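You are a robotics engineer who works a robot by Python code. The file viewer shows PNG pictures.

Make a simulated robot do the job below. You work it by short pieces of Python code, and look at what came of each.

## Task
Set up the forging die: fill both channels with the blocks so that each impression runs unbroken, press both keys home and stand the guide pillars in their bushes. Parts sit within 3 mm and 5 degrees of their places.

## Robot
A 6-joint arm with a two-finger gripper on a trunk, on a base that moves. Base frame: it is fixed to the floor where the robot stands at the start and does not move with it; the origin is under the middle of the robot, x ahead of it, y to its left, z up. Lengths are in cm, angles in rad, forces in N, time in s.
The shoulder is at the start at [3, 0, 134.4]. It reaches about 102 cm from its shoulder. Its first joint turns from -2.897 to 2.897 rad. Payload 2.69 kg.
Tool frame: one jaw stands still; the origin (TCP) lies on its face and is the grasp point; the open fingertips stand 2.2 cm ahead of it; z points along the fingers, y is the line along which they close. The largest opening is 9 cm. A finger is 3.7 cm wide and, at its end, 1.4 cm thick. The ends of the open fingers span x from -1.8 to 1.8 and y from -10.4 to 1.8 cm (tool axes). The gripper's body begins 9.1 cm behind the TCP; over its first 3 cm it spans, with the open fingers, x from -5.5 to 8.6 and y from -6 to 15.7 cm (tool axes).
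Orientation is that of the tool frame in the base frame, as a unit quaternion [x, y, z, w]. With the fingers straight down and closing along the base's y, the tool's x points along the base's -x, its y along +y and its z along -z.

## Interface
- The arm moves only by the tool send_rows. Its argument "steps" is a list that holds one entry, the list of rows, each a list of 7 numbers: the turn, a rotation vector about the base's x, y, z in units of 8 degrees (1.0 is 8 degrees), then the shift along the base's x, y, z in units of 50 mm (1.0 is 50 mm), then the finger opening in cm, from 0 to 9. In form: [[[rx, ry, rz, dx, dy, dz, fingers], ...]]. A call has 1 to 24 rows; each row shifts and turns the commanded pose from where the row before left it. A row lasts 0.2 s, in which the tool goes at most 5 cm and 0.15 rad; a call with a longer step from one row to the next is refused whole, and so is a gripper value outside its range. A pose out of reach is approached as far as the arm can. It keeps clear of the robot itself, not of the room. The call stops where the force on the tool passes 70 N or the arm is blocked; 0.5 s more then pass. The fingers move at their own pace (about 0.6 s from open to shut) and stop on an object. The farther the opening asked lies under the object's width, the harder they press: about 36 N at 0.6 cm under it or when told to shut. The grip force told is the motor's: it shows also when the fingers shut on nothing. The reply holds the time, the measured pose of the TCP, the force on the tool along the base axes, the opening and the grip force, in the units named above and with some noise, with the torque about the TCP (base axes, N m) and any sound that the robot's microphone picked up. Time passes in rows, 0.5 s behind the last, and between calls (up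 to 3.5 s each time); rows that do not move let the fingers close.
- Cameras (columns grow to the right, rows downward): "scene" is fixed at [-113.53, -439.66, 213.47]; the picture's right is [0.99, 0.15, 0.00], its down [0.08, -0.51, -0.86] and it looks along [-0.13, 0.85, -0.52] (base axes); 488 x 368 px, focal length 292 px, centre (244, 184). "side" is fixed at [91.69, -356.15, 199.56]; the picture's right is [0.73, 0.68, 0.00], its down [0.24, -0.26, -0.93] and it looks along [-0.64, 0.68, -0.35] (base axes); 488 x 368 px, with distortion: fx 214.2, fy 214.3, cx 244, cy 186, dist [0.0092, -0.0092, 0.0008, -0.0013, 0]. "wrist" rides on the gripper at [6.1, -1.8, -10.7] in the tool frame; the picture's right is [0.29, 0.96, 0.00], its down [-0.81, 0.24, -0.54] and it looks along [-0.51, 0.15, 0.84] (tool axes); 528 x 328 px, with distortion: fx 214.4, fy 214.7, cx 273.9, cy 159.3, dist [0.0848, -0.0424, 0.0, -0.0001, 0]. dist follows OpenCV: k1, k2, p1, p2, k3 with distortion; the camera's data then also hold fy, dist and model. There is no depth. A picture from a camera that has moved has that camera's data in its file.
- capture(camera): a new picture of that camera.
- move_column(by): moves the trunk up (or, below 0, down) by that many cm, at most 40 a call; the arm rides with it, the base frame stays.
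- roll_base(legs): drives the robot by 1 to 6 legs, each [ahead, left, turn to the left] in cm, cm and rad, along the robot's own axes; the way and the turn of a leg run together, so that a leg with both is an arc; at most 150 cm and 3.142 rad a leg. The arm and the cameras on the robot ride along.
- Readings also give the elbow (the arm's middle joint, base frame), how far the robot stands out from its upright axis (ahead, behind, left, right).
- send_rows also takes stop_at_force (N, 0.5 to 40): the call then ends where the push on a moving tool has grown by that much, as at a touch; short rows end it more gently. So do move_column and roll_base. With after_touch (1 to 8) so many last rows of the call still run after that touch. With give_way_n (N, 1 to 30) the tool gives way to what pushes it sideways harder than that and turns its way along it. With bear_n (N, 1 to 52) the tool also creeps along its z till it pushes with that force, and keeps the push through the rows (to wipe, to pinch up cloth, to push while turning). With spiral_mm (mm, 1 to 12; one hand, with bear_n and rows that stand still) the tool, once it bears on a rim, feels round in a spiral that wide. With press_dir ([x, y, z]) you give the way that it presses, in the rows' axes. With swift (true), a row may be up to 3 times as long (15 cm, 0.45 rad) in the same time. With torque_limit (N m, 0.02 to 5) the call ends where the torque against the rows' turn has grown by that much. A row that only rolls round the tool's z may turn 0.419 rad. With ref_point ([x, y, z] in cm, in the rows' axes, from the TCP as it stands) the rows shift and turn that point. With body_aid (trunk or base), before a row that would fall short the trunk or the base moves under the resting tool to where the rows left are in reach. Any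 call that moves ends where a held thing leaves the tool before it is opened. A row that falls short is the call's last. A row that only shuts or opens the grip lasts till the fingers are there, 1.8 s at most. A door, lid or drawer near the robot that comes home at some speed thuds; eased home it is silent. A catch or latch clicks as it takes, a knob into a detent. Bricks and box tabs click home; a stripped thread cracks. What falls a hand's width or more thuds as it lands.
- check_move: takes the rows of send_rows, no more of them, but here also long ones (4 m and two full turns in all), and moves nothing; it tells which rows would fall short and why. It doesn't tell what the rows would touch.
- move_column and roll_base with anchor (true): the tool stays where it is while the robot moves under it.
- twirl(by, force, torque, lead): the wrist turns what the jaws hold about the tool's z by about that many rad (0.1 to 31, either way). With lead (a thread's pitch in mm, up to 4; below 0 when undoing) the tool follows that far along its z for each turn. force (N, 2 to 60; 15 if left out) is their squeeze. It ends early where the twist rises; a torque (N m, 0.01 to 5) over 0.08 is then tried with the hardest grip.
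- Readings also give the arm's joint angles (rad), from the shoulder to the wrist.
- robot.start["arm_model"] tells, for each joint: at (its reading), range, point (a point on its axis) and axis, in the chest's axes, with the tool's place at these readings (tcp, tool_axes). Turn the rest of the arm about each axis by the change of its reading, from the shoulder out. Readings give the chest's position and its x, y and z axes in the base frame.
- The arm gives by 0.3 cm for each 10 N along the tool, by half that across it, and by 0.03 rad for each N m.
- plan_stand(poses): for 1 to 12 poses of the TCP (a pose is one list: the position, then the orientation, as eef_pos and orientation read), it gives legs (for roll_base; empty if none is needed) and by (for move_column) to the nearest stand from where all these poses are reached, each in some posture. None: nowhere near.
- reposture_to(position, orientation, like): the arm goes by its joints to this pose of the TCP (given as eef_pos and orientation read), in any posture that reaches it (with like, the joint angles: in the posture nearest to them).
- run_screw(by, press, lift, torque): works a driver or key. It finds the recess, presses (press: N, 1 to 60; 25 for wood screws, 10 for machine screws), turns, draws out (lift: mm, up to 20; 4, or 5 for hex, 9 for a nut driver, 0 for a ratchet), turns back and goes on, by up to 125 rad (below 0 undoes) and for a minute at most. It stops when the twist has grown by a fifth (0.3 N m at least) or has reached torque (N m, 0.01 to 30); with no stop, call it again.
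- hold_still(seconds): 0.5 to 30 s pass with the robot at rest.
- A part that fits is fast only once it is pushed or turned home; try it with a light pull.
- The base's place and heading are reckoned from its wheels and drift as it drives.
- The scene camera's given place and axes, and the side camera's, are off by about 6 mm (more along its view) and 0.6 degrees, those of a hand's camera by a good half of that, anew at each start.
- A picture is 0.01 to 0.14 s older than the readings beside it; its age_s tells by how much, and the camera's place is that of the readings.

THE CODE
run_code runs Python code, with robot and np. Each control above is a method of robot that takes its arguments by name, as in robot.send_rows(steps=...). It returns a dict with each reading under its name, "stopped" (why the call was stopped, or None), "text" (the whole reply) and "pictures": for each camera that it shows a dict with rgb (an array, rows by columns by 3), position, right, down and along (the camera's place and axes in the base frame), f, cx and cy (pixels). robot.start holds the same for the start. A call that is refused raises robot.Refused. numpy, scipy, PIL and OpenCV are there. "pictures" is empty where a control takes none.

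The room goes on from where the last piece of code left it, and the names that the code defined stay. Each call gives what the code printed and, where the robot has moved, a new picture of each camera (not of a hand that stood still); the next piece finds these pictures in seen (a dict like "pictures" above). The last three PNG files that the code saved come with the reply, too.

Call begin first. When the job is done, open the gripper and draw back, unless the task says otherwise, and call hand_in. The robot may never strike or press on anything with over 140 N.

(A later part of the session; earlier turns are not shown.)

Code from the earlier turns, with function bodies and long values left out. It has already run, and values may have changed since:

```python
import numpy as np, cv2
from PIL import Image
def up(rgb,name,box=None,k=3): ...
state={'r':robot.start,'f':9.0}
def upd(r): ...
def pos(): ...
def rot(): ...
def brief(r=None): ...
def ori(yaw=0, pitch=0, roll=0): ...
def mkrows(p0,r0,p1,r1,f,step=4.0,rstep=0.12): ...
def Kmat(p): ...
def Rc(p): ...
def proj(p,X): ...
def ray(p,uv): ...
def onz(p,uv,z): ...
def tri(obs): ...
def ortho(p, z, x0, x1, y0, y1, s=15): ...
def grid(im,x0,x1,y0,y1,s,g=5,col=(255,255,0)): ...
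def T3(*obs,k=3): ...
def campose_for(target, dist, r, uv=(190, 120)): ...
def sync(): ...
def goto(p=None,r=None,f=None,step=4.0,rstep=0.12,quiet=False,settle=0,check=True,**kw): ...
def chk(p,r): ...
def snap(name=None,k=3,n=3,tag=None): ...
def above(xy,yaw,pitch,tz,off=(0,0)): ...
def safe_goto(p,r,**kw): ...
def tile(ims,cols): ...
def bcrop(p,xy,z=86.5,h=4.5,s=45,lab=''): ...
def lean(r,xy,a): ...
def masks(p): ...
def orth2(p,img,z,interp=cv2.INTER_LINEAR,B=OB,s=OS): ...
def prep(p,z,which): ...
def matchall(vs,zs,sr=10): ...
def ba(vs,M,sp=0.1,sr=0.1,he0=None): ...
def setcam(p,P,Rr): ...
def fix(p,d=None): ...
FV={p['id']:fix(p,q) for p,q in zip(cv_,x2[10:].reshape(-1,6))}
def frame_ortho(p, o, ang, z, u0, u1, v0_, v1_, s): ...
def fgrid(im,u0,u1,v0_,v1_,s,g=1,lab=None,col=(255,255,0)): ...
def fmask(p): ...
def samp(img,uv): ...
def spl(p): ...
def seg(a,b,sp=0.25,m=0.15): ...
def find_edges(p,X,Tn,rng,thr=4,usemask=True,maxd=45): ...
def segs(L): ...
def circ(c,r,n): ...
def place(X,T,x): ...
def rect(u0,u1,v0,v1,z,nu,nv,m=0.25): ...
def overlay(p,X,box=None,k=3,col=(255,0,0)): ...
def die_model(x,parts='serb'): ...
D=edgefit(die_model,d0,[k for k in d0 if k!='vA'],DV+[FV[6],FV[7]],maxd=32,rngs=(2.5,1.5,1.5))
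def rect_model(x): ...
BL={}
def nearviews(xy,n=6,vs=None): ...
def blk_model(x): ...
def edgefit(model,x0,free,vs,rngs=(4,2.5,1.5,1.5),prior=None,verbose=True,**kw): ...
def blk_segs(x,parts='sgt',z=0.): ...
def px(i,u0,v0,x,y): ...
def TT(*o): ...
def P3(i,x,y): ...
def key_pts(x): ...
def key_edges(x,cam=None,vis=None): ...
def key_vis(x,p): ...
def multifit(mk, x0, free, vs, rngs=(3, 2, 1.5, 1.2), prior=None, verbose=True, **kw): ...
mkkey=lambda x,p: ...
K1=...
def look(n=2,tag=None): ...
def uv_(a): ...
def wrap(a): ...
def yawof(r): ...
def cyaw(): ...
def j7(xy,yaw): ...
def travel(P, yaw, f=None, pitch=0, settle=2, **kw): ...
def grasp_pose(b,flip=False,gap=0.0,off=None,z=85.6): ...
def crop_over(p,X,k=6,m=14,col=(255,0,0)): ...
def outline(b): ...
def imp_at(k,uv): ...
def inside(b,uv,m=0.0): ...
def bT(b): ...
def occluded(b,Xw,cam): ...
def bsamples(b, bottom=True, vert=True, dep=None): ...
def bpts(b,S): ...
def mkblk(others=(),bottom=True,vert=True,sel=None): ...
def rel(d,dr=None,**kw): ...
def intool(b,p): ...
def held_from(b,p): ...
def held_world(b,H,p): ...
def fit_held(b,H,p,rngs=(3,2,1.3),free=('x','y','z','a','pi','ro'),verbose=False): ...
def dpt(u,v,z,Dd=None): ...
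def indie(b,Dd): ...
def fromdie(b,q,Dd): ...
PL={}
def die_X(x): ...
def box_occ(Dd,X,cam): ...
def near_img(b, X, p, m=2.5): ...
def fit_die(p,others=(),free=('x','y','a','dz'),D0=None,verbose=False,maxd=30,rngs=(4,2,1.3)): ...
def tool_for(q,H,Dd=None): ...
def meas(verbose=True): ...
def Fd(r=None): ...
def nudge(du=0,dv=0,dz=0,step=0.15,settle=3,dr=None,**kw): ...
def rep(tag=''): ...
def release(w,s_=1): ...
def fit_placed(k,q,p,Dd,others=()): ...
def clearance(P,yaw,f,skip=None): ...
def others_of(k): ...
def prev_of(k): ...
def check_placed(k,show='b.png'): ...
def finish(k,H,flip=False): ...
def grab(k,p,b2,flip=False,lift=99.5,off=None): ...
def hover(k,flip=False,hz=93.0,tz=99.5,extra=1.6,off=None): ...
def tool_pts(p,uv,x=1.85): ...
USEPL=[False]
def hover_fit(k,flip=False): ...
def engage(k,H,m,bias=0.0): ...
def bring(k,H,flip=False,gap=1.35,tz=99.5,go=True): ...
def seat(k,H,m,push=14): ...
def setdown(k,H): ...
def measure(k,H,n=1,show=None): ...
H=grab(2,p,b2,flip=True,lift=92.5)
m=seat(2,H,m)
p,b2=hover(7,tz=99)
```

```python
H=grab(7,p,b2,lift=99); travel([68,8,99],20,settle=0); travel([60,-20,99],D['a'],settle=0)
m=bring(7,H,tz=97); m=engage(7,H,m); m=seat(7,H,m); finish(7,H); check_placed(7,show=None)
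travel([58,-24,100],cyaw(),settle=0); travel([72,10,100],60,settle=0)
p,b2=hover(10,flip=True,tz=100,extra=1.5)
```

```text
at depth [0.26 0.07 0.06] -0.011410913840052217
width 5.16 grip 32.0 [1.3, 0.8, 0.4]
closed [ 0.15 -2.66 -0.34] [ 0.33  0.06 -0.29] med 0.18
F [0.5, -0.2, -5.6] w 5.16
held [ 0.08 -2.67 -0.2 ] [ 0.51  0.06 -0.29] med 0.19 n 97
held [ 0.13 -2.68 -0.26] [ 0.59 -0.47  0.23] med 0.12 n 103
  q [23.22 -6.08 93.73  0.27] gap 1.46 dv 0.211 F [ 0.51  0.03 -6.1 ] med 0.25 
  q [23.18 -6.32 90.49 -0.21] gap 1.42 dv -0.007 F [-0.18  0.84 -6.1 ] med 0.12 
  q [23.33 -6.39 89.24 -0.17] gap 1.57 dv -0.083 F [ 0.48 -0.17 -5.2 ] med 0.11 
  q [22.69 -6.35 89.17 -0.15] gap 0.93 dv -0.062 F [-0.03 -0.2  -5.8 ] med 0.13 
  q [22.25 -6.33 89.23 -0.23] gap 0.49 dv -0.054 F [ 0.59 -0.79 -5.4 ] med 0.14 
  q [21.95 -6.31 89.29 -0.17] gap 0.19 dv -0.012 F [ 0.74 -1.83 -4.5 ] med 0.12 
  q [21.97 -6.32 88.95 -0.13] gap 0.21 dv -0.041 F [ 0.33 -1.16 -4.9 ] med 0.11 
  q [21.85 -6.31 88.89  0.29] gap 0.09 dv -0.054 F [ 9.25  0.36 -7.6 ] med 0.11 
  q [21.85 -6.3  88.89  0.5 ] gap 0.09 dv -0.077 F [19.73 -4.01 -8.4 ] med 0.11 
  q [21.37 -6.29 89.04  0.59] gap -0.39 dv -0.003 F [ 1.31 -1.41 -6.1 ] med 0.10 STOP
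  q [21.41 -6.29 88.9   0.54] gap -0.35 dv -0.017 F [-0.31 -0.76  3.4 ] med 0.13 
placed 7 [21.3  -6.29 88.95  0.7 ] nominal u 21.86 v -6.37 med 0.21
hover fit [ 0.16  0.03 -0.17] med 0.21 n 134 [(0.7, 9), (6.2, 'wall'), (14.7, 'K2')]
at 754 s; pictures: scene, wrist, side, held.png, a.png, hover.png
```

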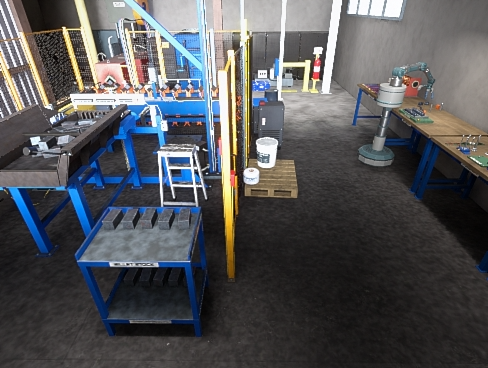

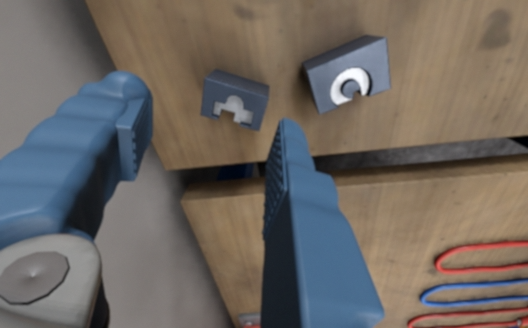

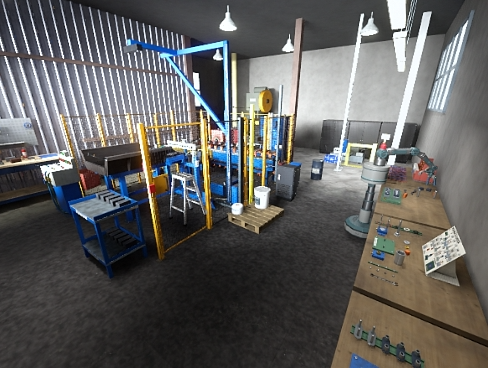

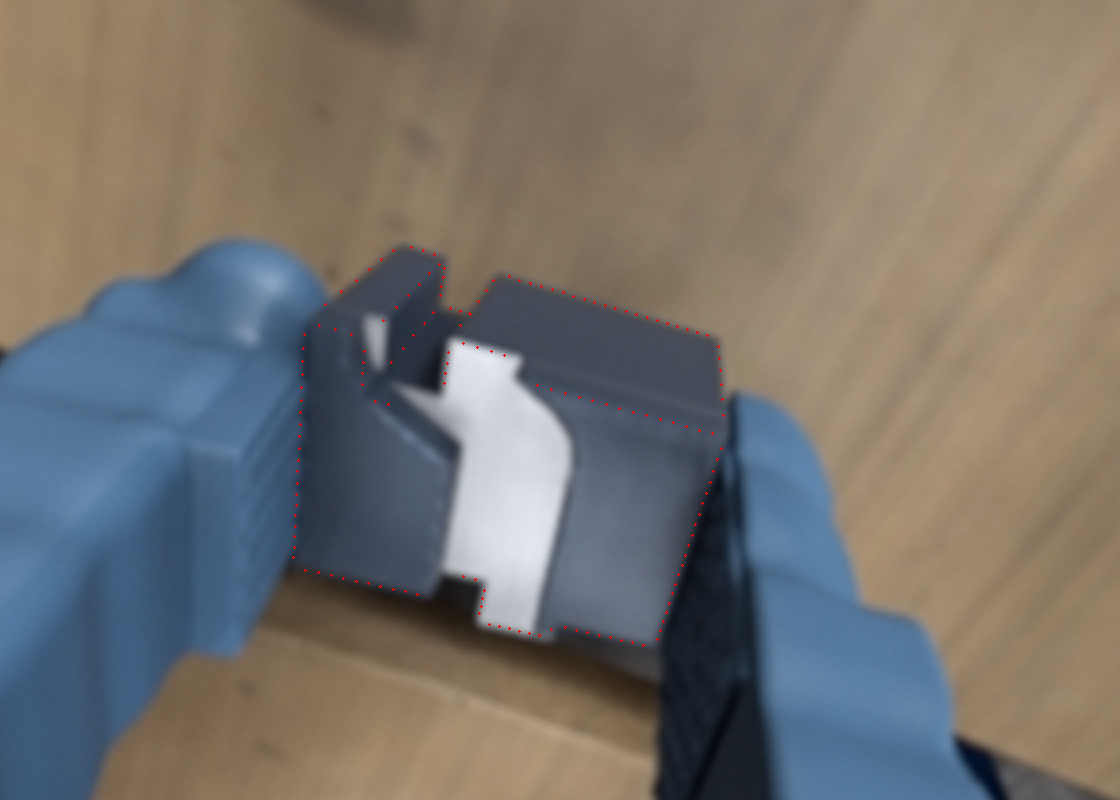

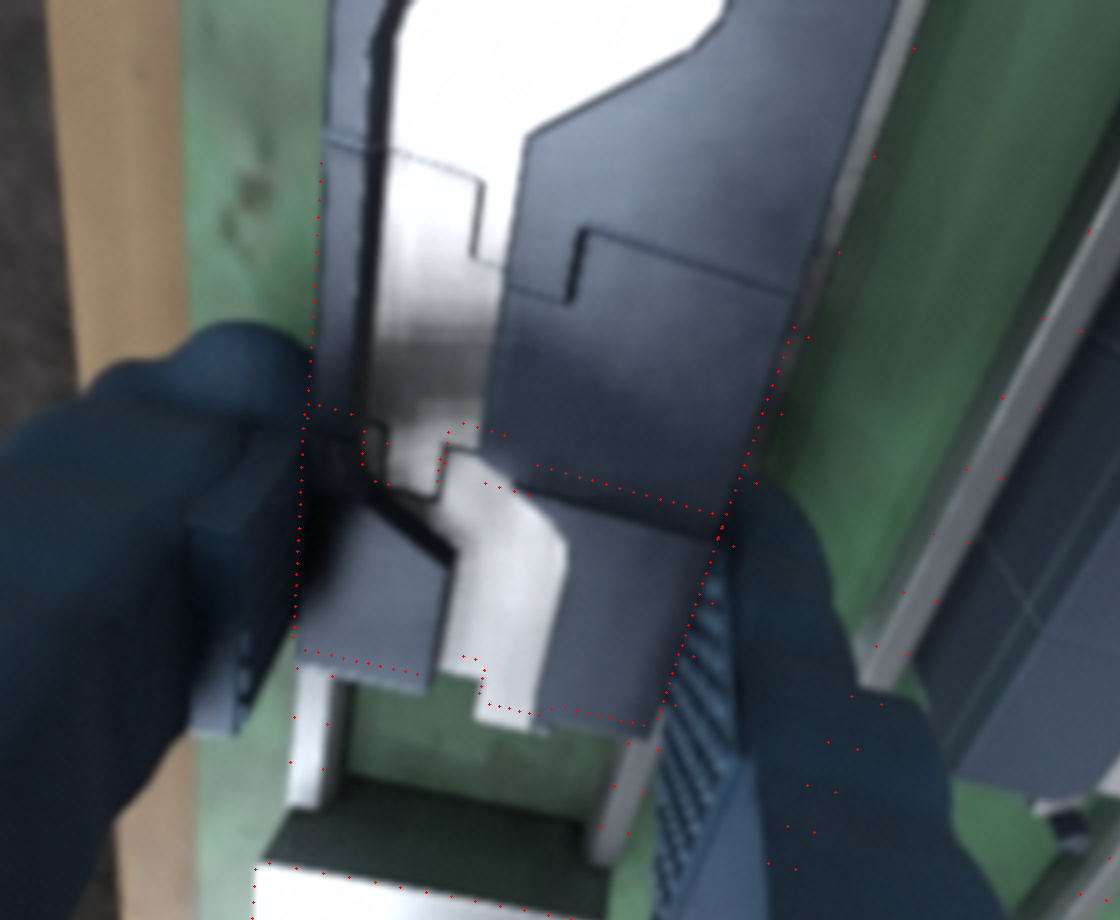

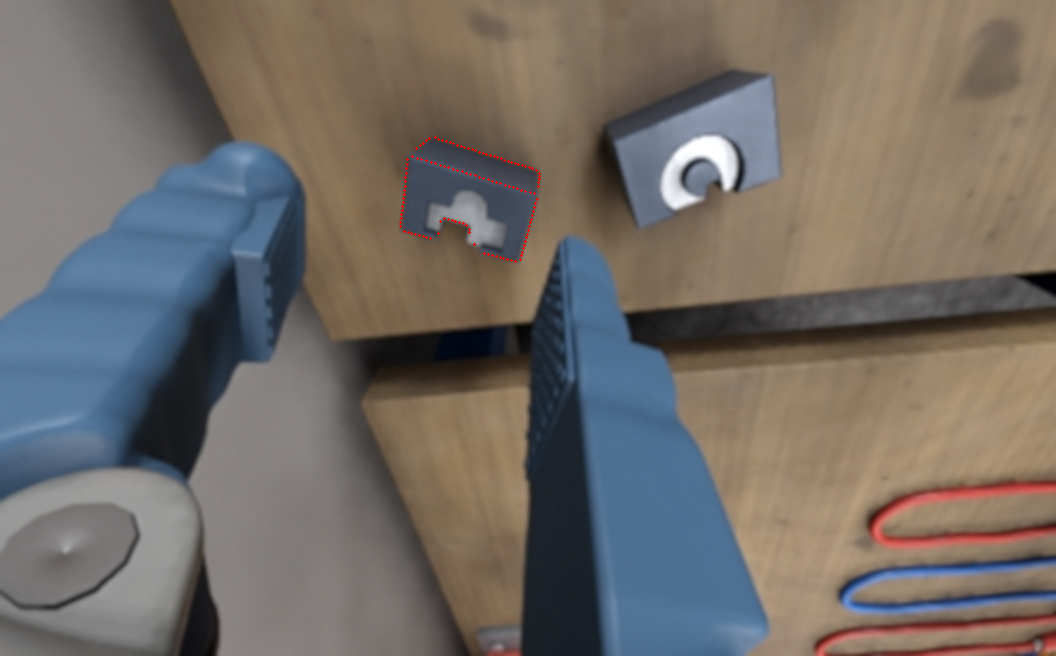

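```python
pv=FV[sorted(FV)[-2]]
def fit_one(k,pv,q0,show='a.png'):
    o=BL[k]; Dd=fit_die(pv); oth=[fromdie(BL[m],PL[m],Dd) for m in PL if m!=k]
    def sel(S,X): return ~box_occ(Dd,X,pv['position'])&((S[:,0]<len(outline(o))-5))
    mk=mkblk(oth,bottom=False,vert=False,sel=sel)
    bj=multifit(mk,fromdie(o,q0,Dd),['x','y','a'],[pv],rngs=(3,1.5,1.2),verbose=False,prior=dict(a=2,x=.5,y=.5)); q=indie(bj,Dd)
    print(k,q,bj['_med'],bj['_n'])
    if show: Image.fromarray(overlay(pv,np.r_[Dd['_X'],mk(bj,pv)(bj)[0]],(100,0,380,200),4)).save(show)
    return q
PL[7]=fit_one(7,pv,np.array([21.78,-6.3,88.95,0.3]))
```

```text
7 [21.79 -6.28 88.95  0.36] 0.22549316426942395 69
at 754 s; pictures: a.png
```

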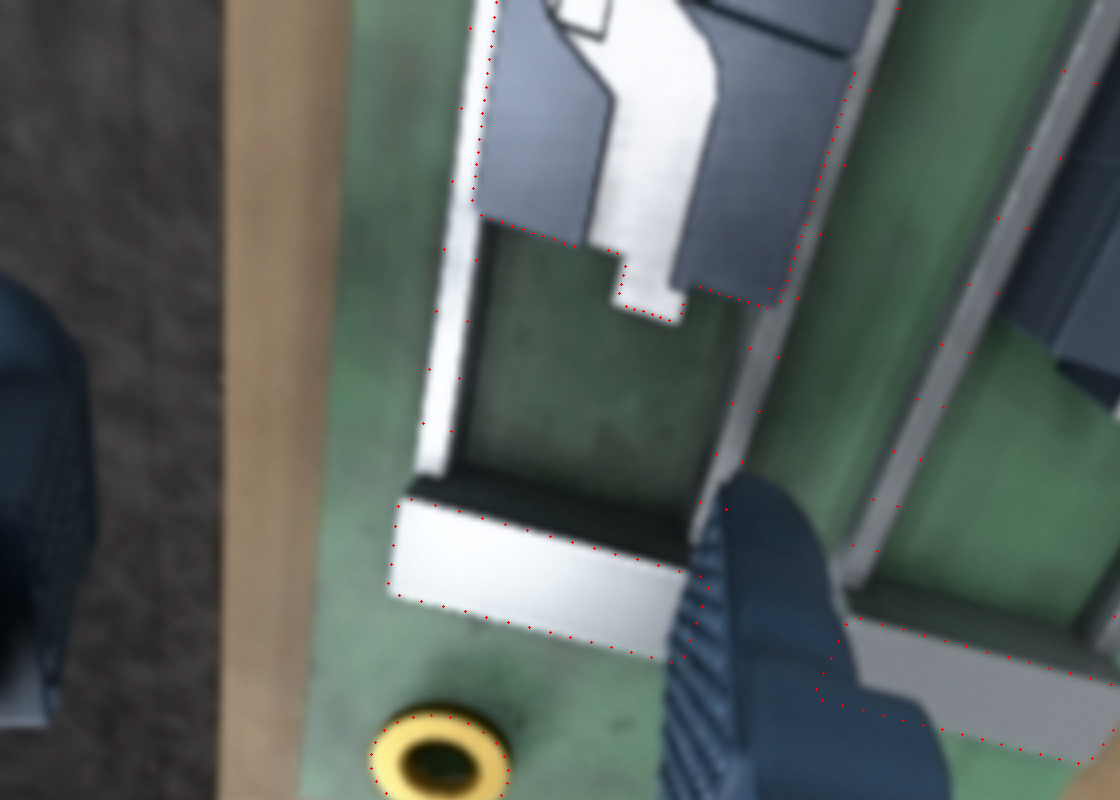

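```python
def seat(k,H,m,push=14):
    F=Fd(); dv=np.clip(F[1]*0.02,-.08,.08) if abs(F[1])>1.5 else 0
    nudge(-(m['gap']-0.25),dv,stop_at_force=10,settle=2); m=measure(k,H)
    F=Fd(); dv=np.clip(F[1]*0.02,-.08,.08) if abs(F[1])>1.5 else 0
    nudge(0,dv,min(0,89.0-m['q'][2]),step=.1,stop_at_force=8,settle=2); m=measure(k,H)
    for it in range(4):
        r=nudge(-max(0.25,m['gap']+0.2),0,step=.1,stop_at_force=push,settle=2); m=measure(k,H,show='a.png')
        if Fd()[0]>8 or (r['stopped'] and m['gap']<0.03): break
    return m
H=grab(10,p,b2,flip=True,lift=100)
travel([74,22,100],80,settle=0); travel([64,-28,100],98,settle=0)
USEPL[0]=True; VB=-0.01
m=bring(10,H,flip=True,tz=97); print(state['r']['joint angles'])
```

```text
at depth [0.09 0.06 0.17] -0.3440497191176064
width 5.2 grip 33.4 [0.6, 0.7, -0.4]
closed [-0.38 -2.66 -0.36] [179.85   0.2    0.13] med 0.19
F [-0.3, 0.1, -4.8] w 5.2
held [-0.42 -2.64 -0.29] [179.81   0.2    0.13] med 0.20 n 87
held [-0.49 -2.66 -0.21] [179.86  -0.65   0.05] med 0.08 n 89
  q [26.6  -6.44 93.52 -0.27] gap 1.43 dv -0.163 F [-0.44  0.47 -4.4 ] med 0.23 
  q [26.48 -6.25 90.51  0.23] gap 1.31 dv 0.008 F [-0.01 -0.1  -4.2 ] med 0.18 
  q [26.6  -6.42 89.3   0.2 ] gap 1.43 dv -0.162 F [ 0.03  0.2  -4.5 ] med 0.20 
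[1.042, 1.072, 0.0, 2.047, -0.051, 0.023, -2.717]
at 775 s; pictures: scene, wrist, side, held.png, a.png
```

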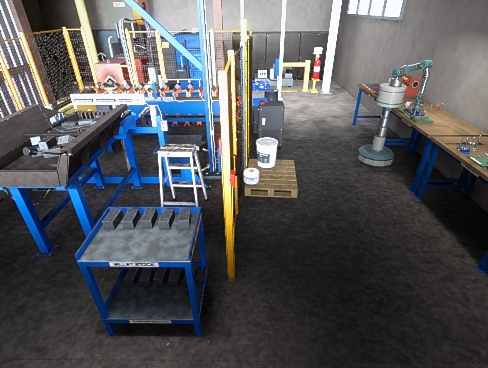

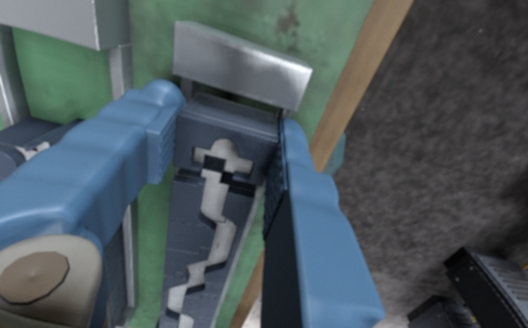

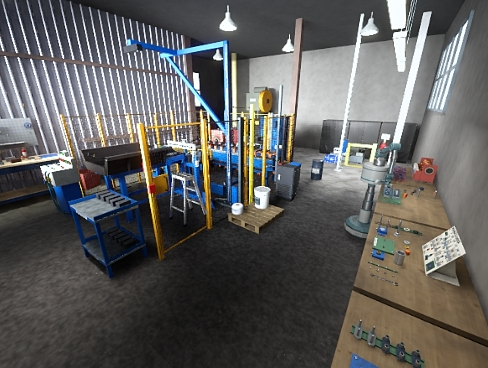

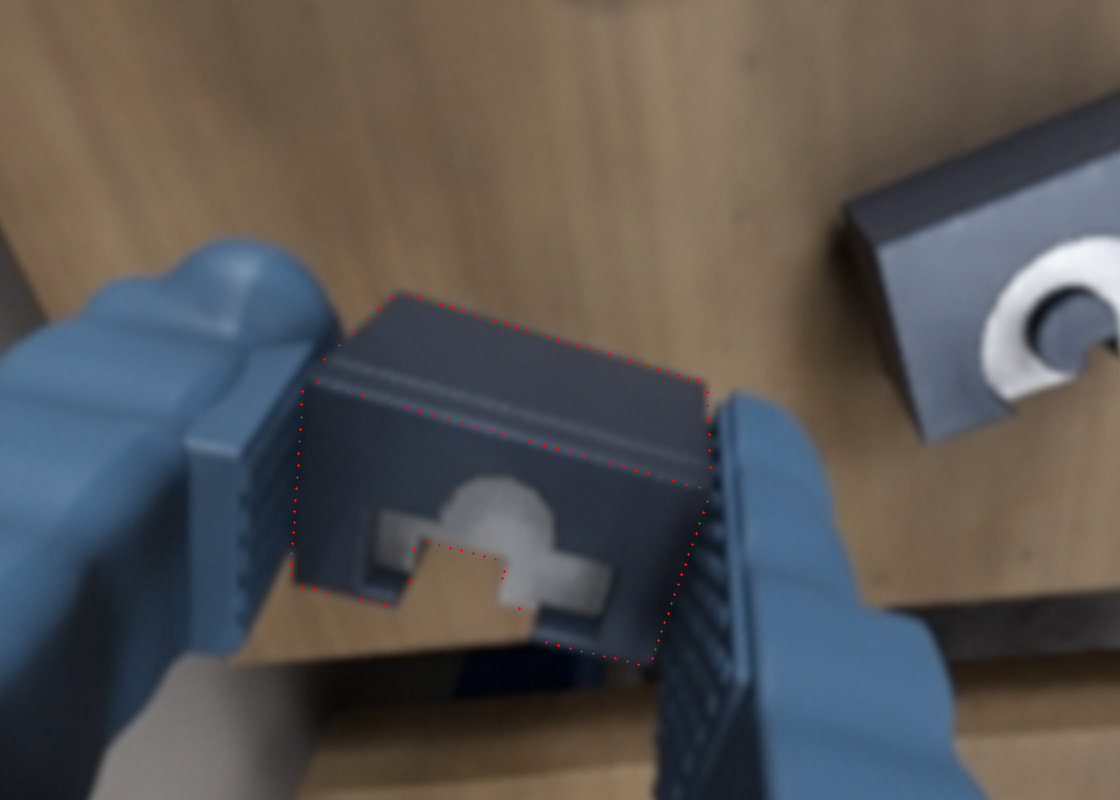

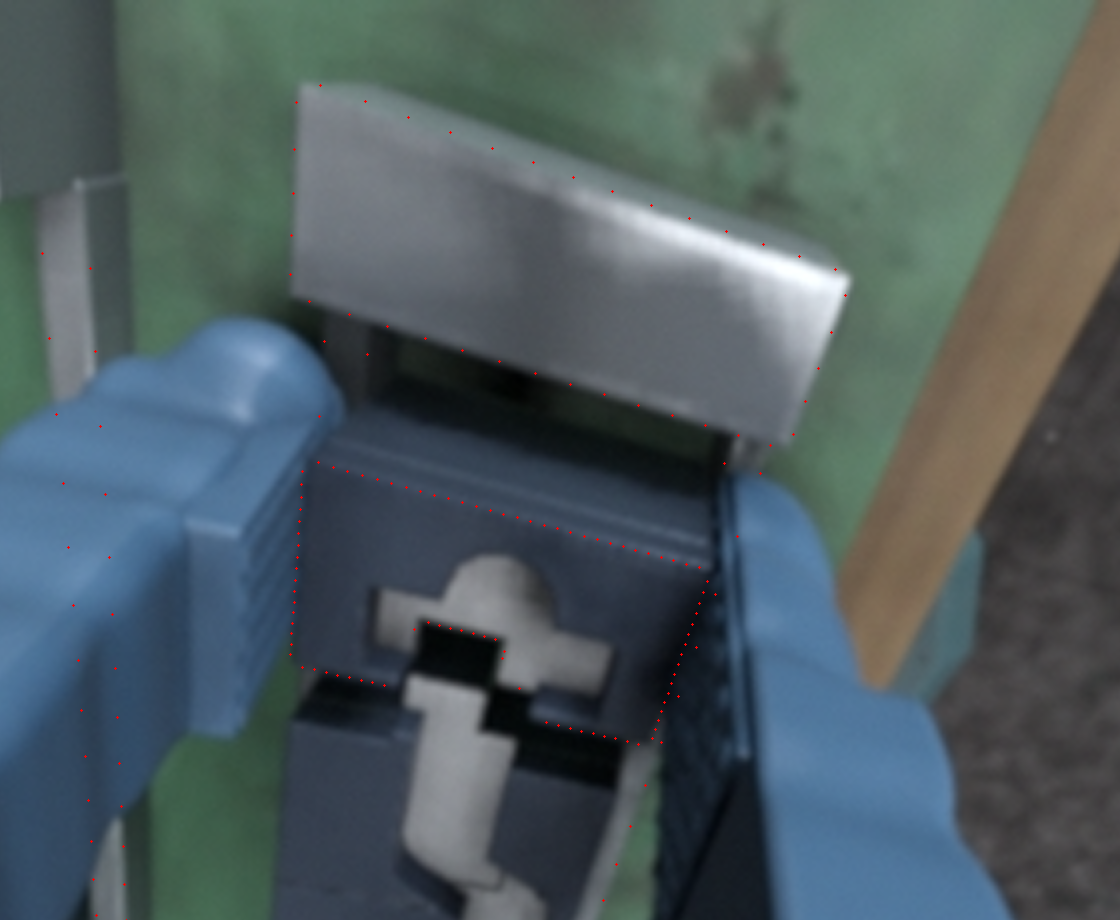

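```python
VB=0.0
m=engage(10,H,m); m=seat(10,H,m); finish(10,H,flip=True); USEPL[0]=False
travel(state['cp']+[0,0,3],cyaw(),settle=0); travel([64,-26,99],98,settle=0); travel([64,-26,99],D['a'],settle=0); check_placed(10)
```

```text
q [25.8  -6.32 89.27  0.12] gap 0.63 dv -0.061 F [-0.23 -0.17 -4.7 ] med 0.16 
  q [25.64 -6.32 89.34  0.18] gap 0.47 dv -0.060 F [-0.03 -0.2  -5.3 ] med 0.19 
  q [25.5  -6.34 89.42  0.21] gap 0.33 dv -0.082 F [ 0.4  -0.06 -4.4 ] med 0.21 
  q [25.46 -6.32 89.    0.2 ] gap 0.29 dv -0.058 F [ 0.78  0.49 -4.3 ] med 0.18 
  q [25.07 -6.32 88.97  0.04] gap -0.10 dv -0.060 F [ 3.79 -1.06 -3.9 ] med 0.17 
  q [25.05 -6.32 88.98 -0.1 ] gap -0.12 dv -0.052 F [10.65 -3.18 -4.2 ] med 0.18 
  q [25.05 -6.32 88.9  -0.13] gap -0.12 dv -0.050 F [ 3.4  -0.91  2.1 ] med 0.16 
placed 10 [25.11 -6.31 88.95  0.3 ] nominal u 25.24 v -6.37 med 0.10
at 800 s; pictures: scene, wrist, side, a.png, b.png
```

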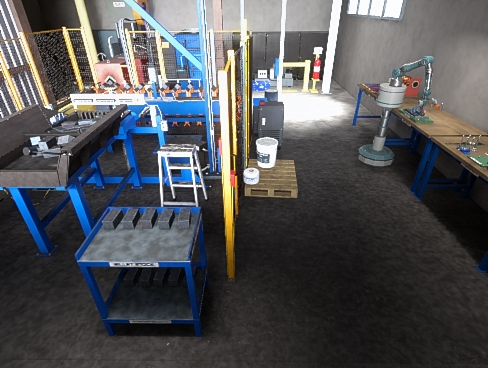

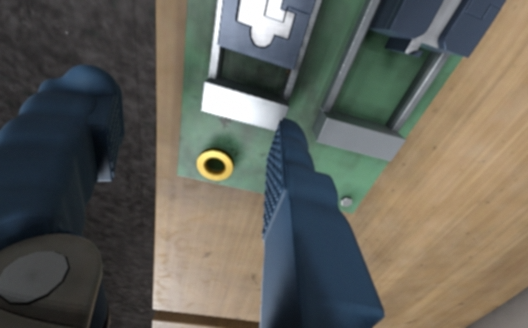

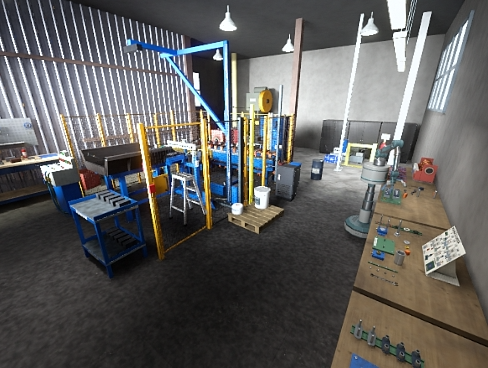

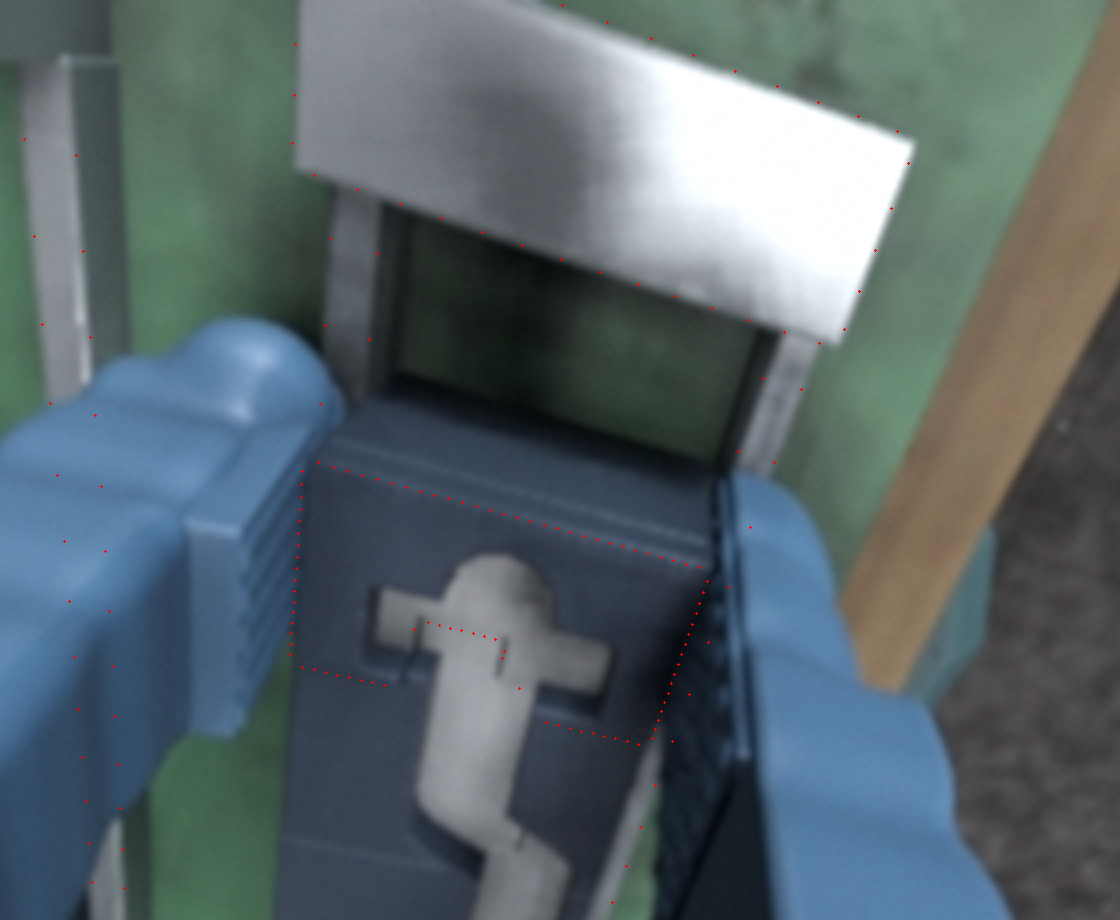

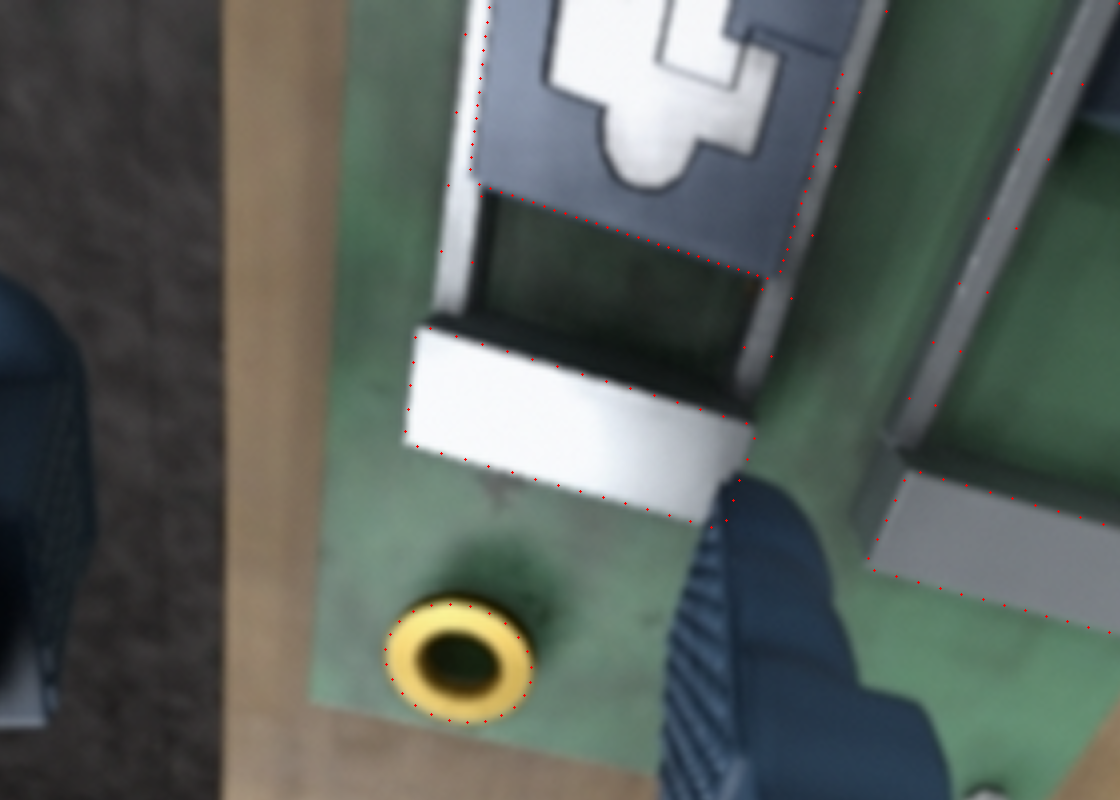

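```python
travel([60,-28,100],cyaw(),settle=0); travel([72,10,100],70,settle=0)
p,b2=hover(9,flip=True,tz=100)
H=grab(9,p,b2,flip=True,lift=100)
travel([70,18,100],98,settle=0); travel([66,-26,100],98,settle=0)
USEPL[0]=True; VB=0.03
m=bring(9,H,flip=True,tz=97); print(state['r']['joint angles'])
```

```text
hover fit [ 0.12 -0.07 -0.08] med 0.18 n 146 [(15.5, 'wall'), (18.7, 'K2'), (28.8, 'P2')]
at depth [0.26 0.09 0.14] -0.205088127353946
width 5.82 grip 34.6 [-1.5, -1.7, 2.7]
closed [-0.22 -2.91 -0.24] [179.81  -0.     0.07] med 0.11
F [-1.0, -0.6, -5.5] w 5.82
held [-0.21 -2.93 -0.28] [179.96  -0.     0.07] med 0.11 n 96
held [-0.2  -2.93 -0.3 ] [179.96   0.19  -0.05] med 0.10 n 98
  q [26.14  3.88 93.73 -0.28] gap 1.38 dv -0.250 F [-0.65  0.4  -6.1 ] med 0.20 
  q [26.06  4.12 90.56 -0.24] gap 1.30 dv -0.018 F [ 0.04  0.3  -6.3 ] med 0.24 
  q [26.1   4.12 89.19 -0.3 ] gap 1.33 dv -0.015 F [ 0.08 -1.53 -6.1 ] med 0.23 
[0.831, 1.091, 0.0, 1.923, -0.012, 0.127, -2.534]
at 831 s; pictures: scene, wrist, side, hover.png, held.png, a.png
```

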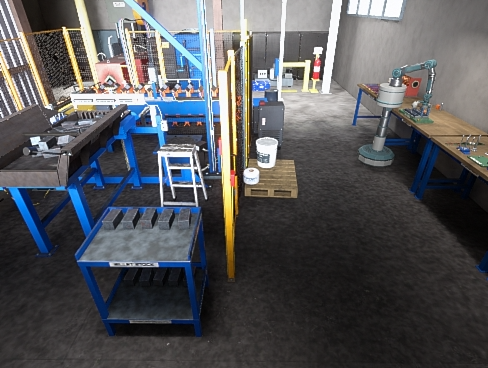

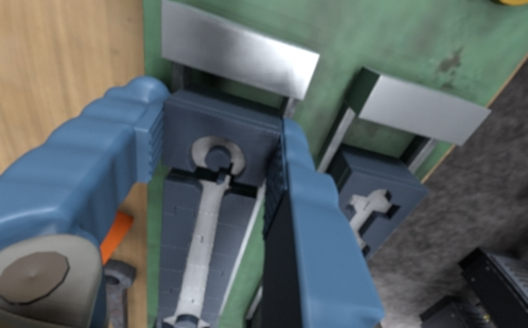

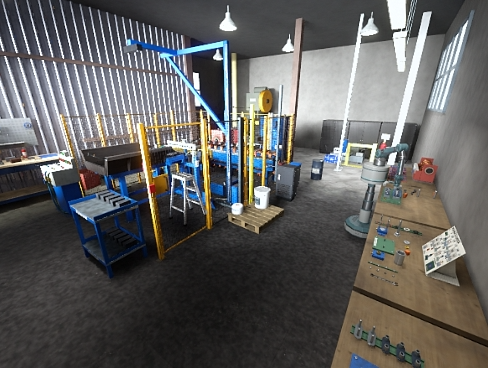

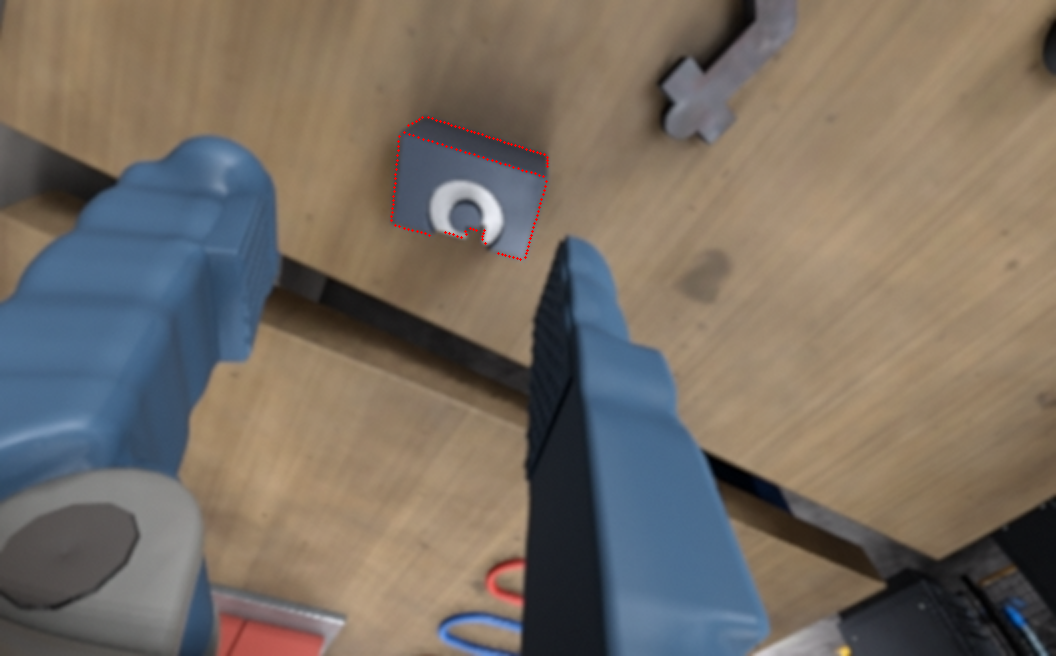

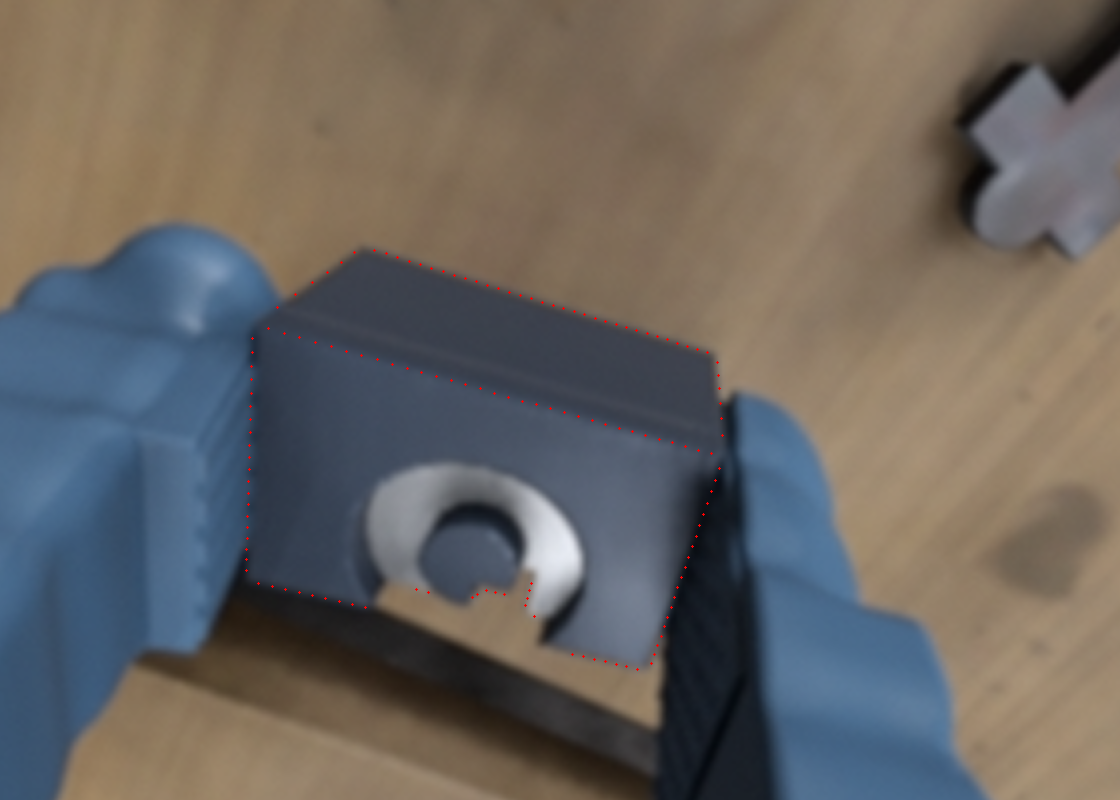

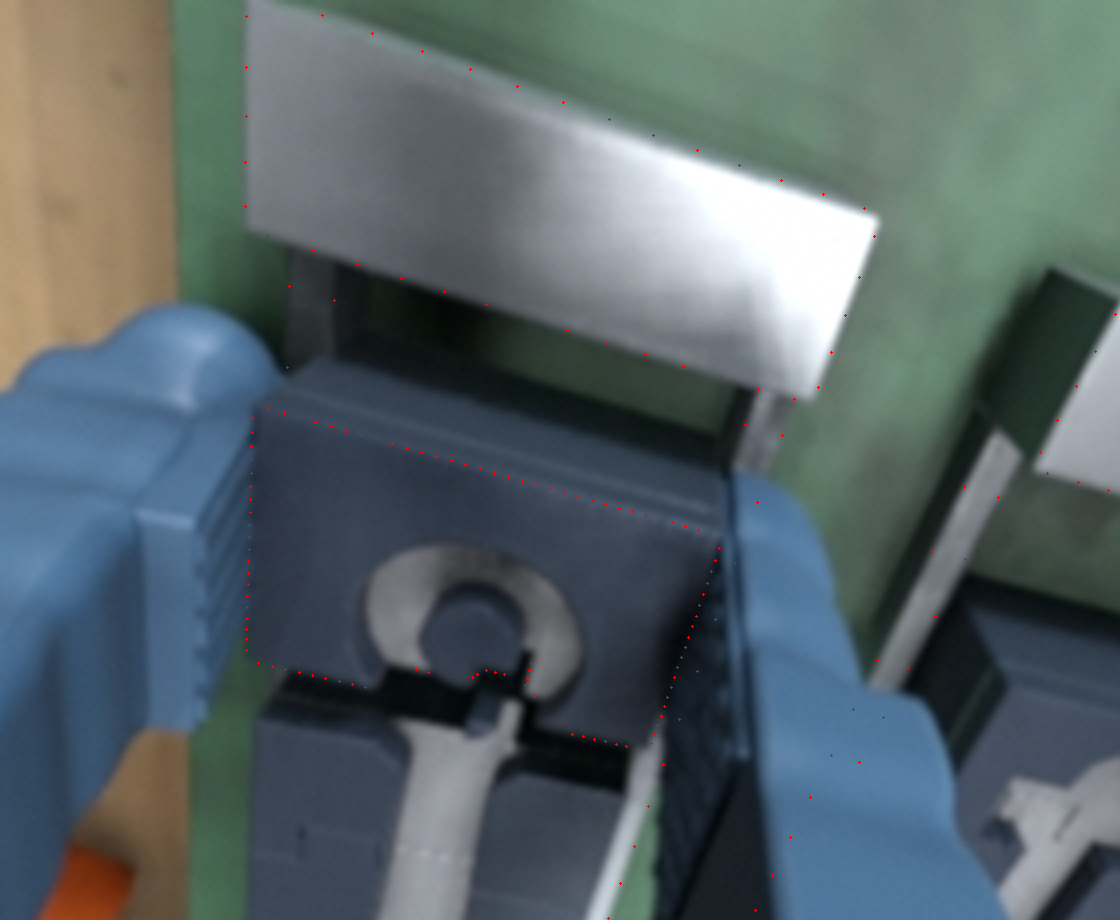

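```python
m=engage(9,H,m); m=seat(9,H,m); finish(9,H,flip=True); USEPL[0]=False
travel(state['cp']+[0,0,3],cyaw(),settle=0); travel([68,-26,99],98,settle=0); travel([68,-26,99],D['a'],settle=0); check_placed(9,show=None)
def survey(us=(8,14,20,26,32),z=100,name='b.png',f=9):
    ps=[]
    for u in us:
        travel(dpt(u,1.5,z),D['a'],f=f); p=look(n=3); ps.append((p,fit_die(p,maxd=40)))
    return ps
def mosaic(ps,z=88.95,s=40,B=(-3,34,-11,9)):
    ims=[];ws=[]
    for p,Dd in ps:
        im=frame_ortho(p,(Dd['x'],Dd['y']),Dd['a'],z+Dd['dz'],*B,s).astype(float)
        q=dict(p); mk=np.zeros((328,528,3),np.uint8); mk[2:-2,2:-2]=255; mk[cv2.dilate(fmask(p),np.ones((5,5)))>0]=0; q['rgb']=mk
        ok=frame_ortho(q,(Dd['x'],Dd['y']),Dd['a'],z+Dd['dz'],*B,s)[...,0]>250
        cu=(p['position']-dpt(0,0,0,Dd))@uv_(Dd['a'])[0]; uu=B[0]+np.arange(im.shape[1])/s
        ims.append(im); ws.append(ok*(100-abs(uu-cu-2.0))[None,:])
    j=np.argmax(ws,0); out=np.take_along_axis(np.array(ims),j[None,...,None],0)[0].astype(np.uint8)
    return fgrid(out,*B,s,g=2)
ps=survey(us=(32,26,20,14,8,3)); Image.fromarray(mosaic(ps)).save('b.png')
```

```text
q [25.67  4.12 89.25 -0.24] gap 0.91 dv -0.014 F [-0.74 -1.61 -6.  ] med 0.25 
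  q [25.27  4.12 89.28 -0.24] gap 0.51 dv -0.016 F [ 0.95 -3.88 -6.  ] med 0.32 
  q [25.    4.1  89.24 -0.23] gap 0.23 dv -0.039 F [ 0.08 -0.11 -6.7 ] med 0.33 
  q [24.99  4.12 89.02 -0.18] gap 0.22 dv -0.019 F [ 0.19 -1.44 -6.  ] med 0.38 
  q [24.8   4.1  89.02 -0.25] gap 0.03 dv -0.034 F [ 7.83 -1.76 -9.2 ] med 0.26 
  q [24.78  4.1  89.01 -0.19] gap 0.01 dv -0.038 F [15.18 -5.37 -6.2 ] med 0.25 
  q [24.78  4.12 88.88 -0.1 ] gap 0.01 dv -0.021 F [ 4.82 -4.35  2.7 ] med 0.28 
placed 9 [24.79  4.12 88.95 -0.13] nominal u 24.98 v 4.05 med 0.12
at 862 s; pictures: scene, wrist, side, a.png, b.png
```

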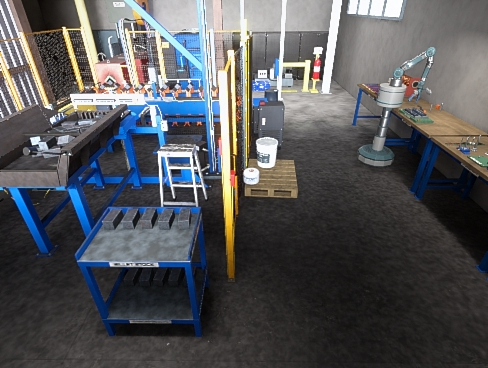

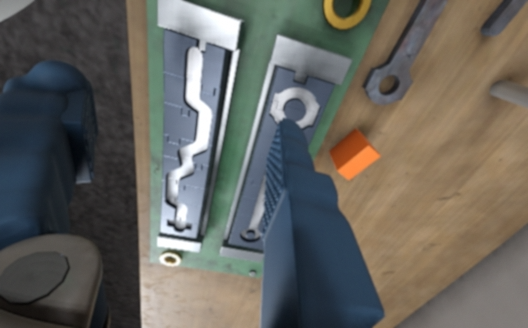

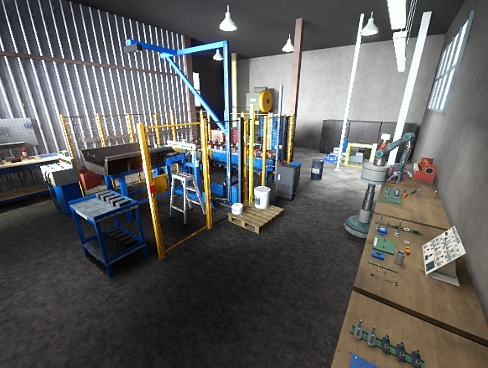

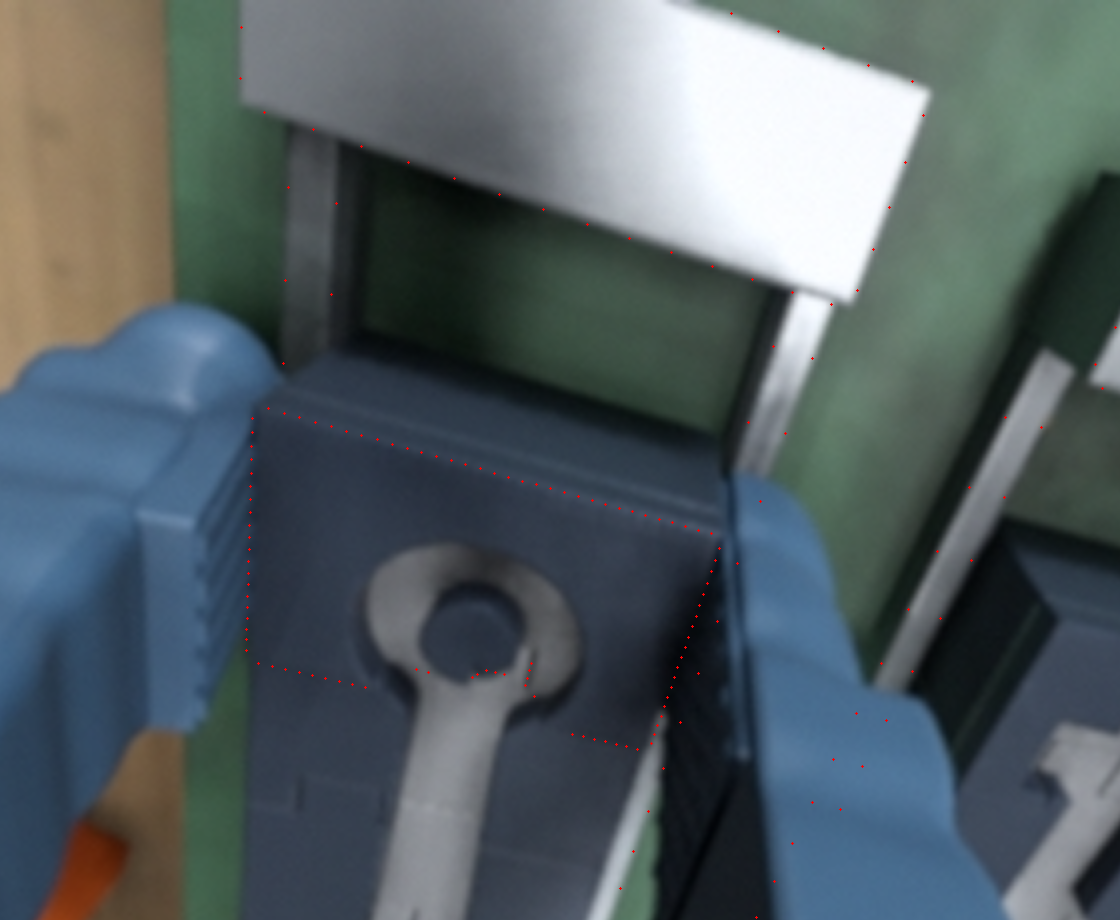

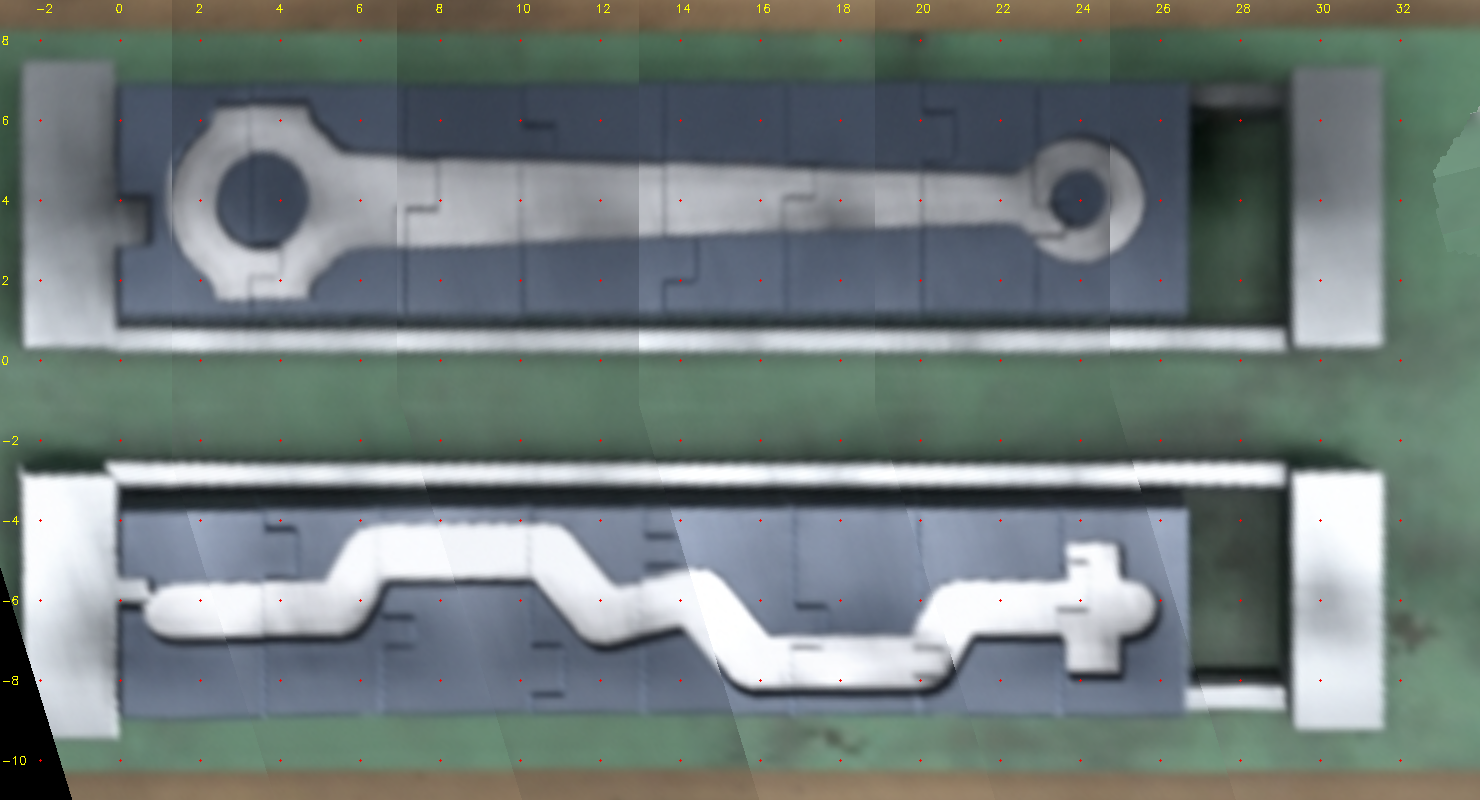

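```python
kv=[]
travel([66,-10,100],cyaw(),settle=0)
def keyview(K,ang,dist,z=92.5):
    U,V=uv_(ang); P=np.array([K['x'],K['y'],z])-U*(dist-6.2)+V*3.2
    travel([P[0],P[1],max(z,98)],ang,settle=0); travel(P,ang); p=look(n=4); kv.append(p); travel([P[0],P[1],98],ang,settle=0); return p
keyview(K1,K1['a']-90,13)
keyview(K1,K1['a']+90,13)
keyview(K1,K1['a']+90,18)
keyview(K1,K1['a']+135,13)
ims=[]
for p in kv:
    uv=proj(p,[K1['x'],K1['y'],85]).astype(int); u,v=np.clip(uv,45,[483,283])
    ims.append(cv2.resize(p['rgb'][v-45:v+45,u-45:u+45],None,fx=7,fy=7,interpolation=cv2.INTER_CUBIC))
Image.fromarray(tile(ims,2)).save('a.png')
```

```text
at 882 s; pictures: scene, wrist, side, a.png
```

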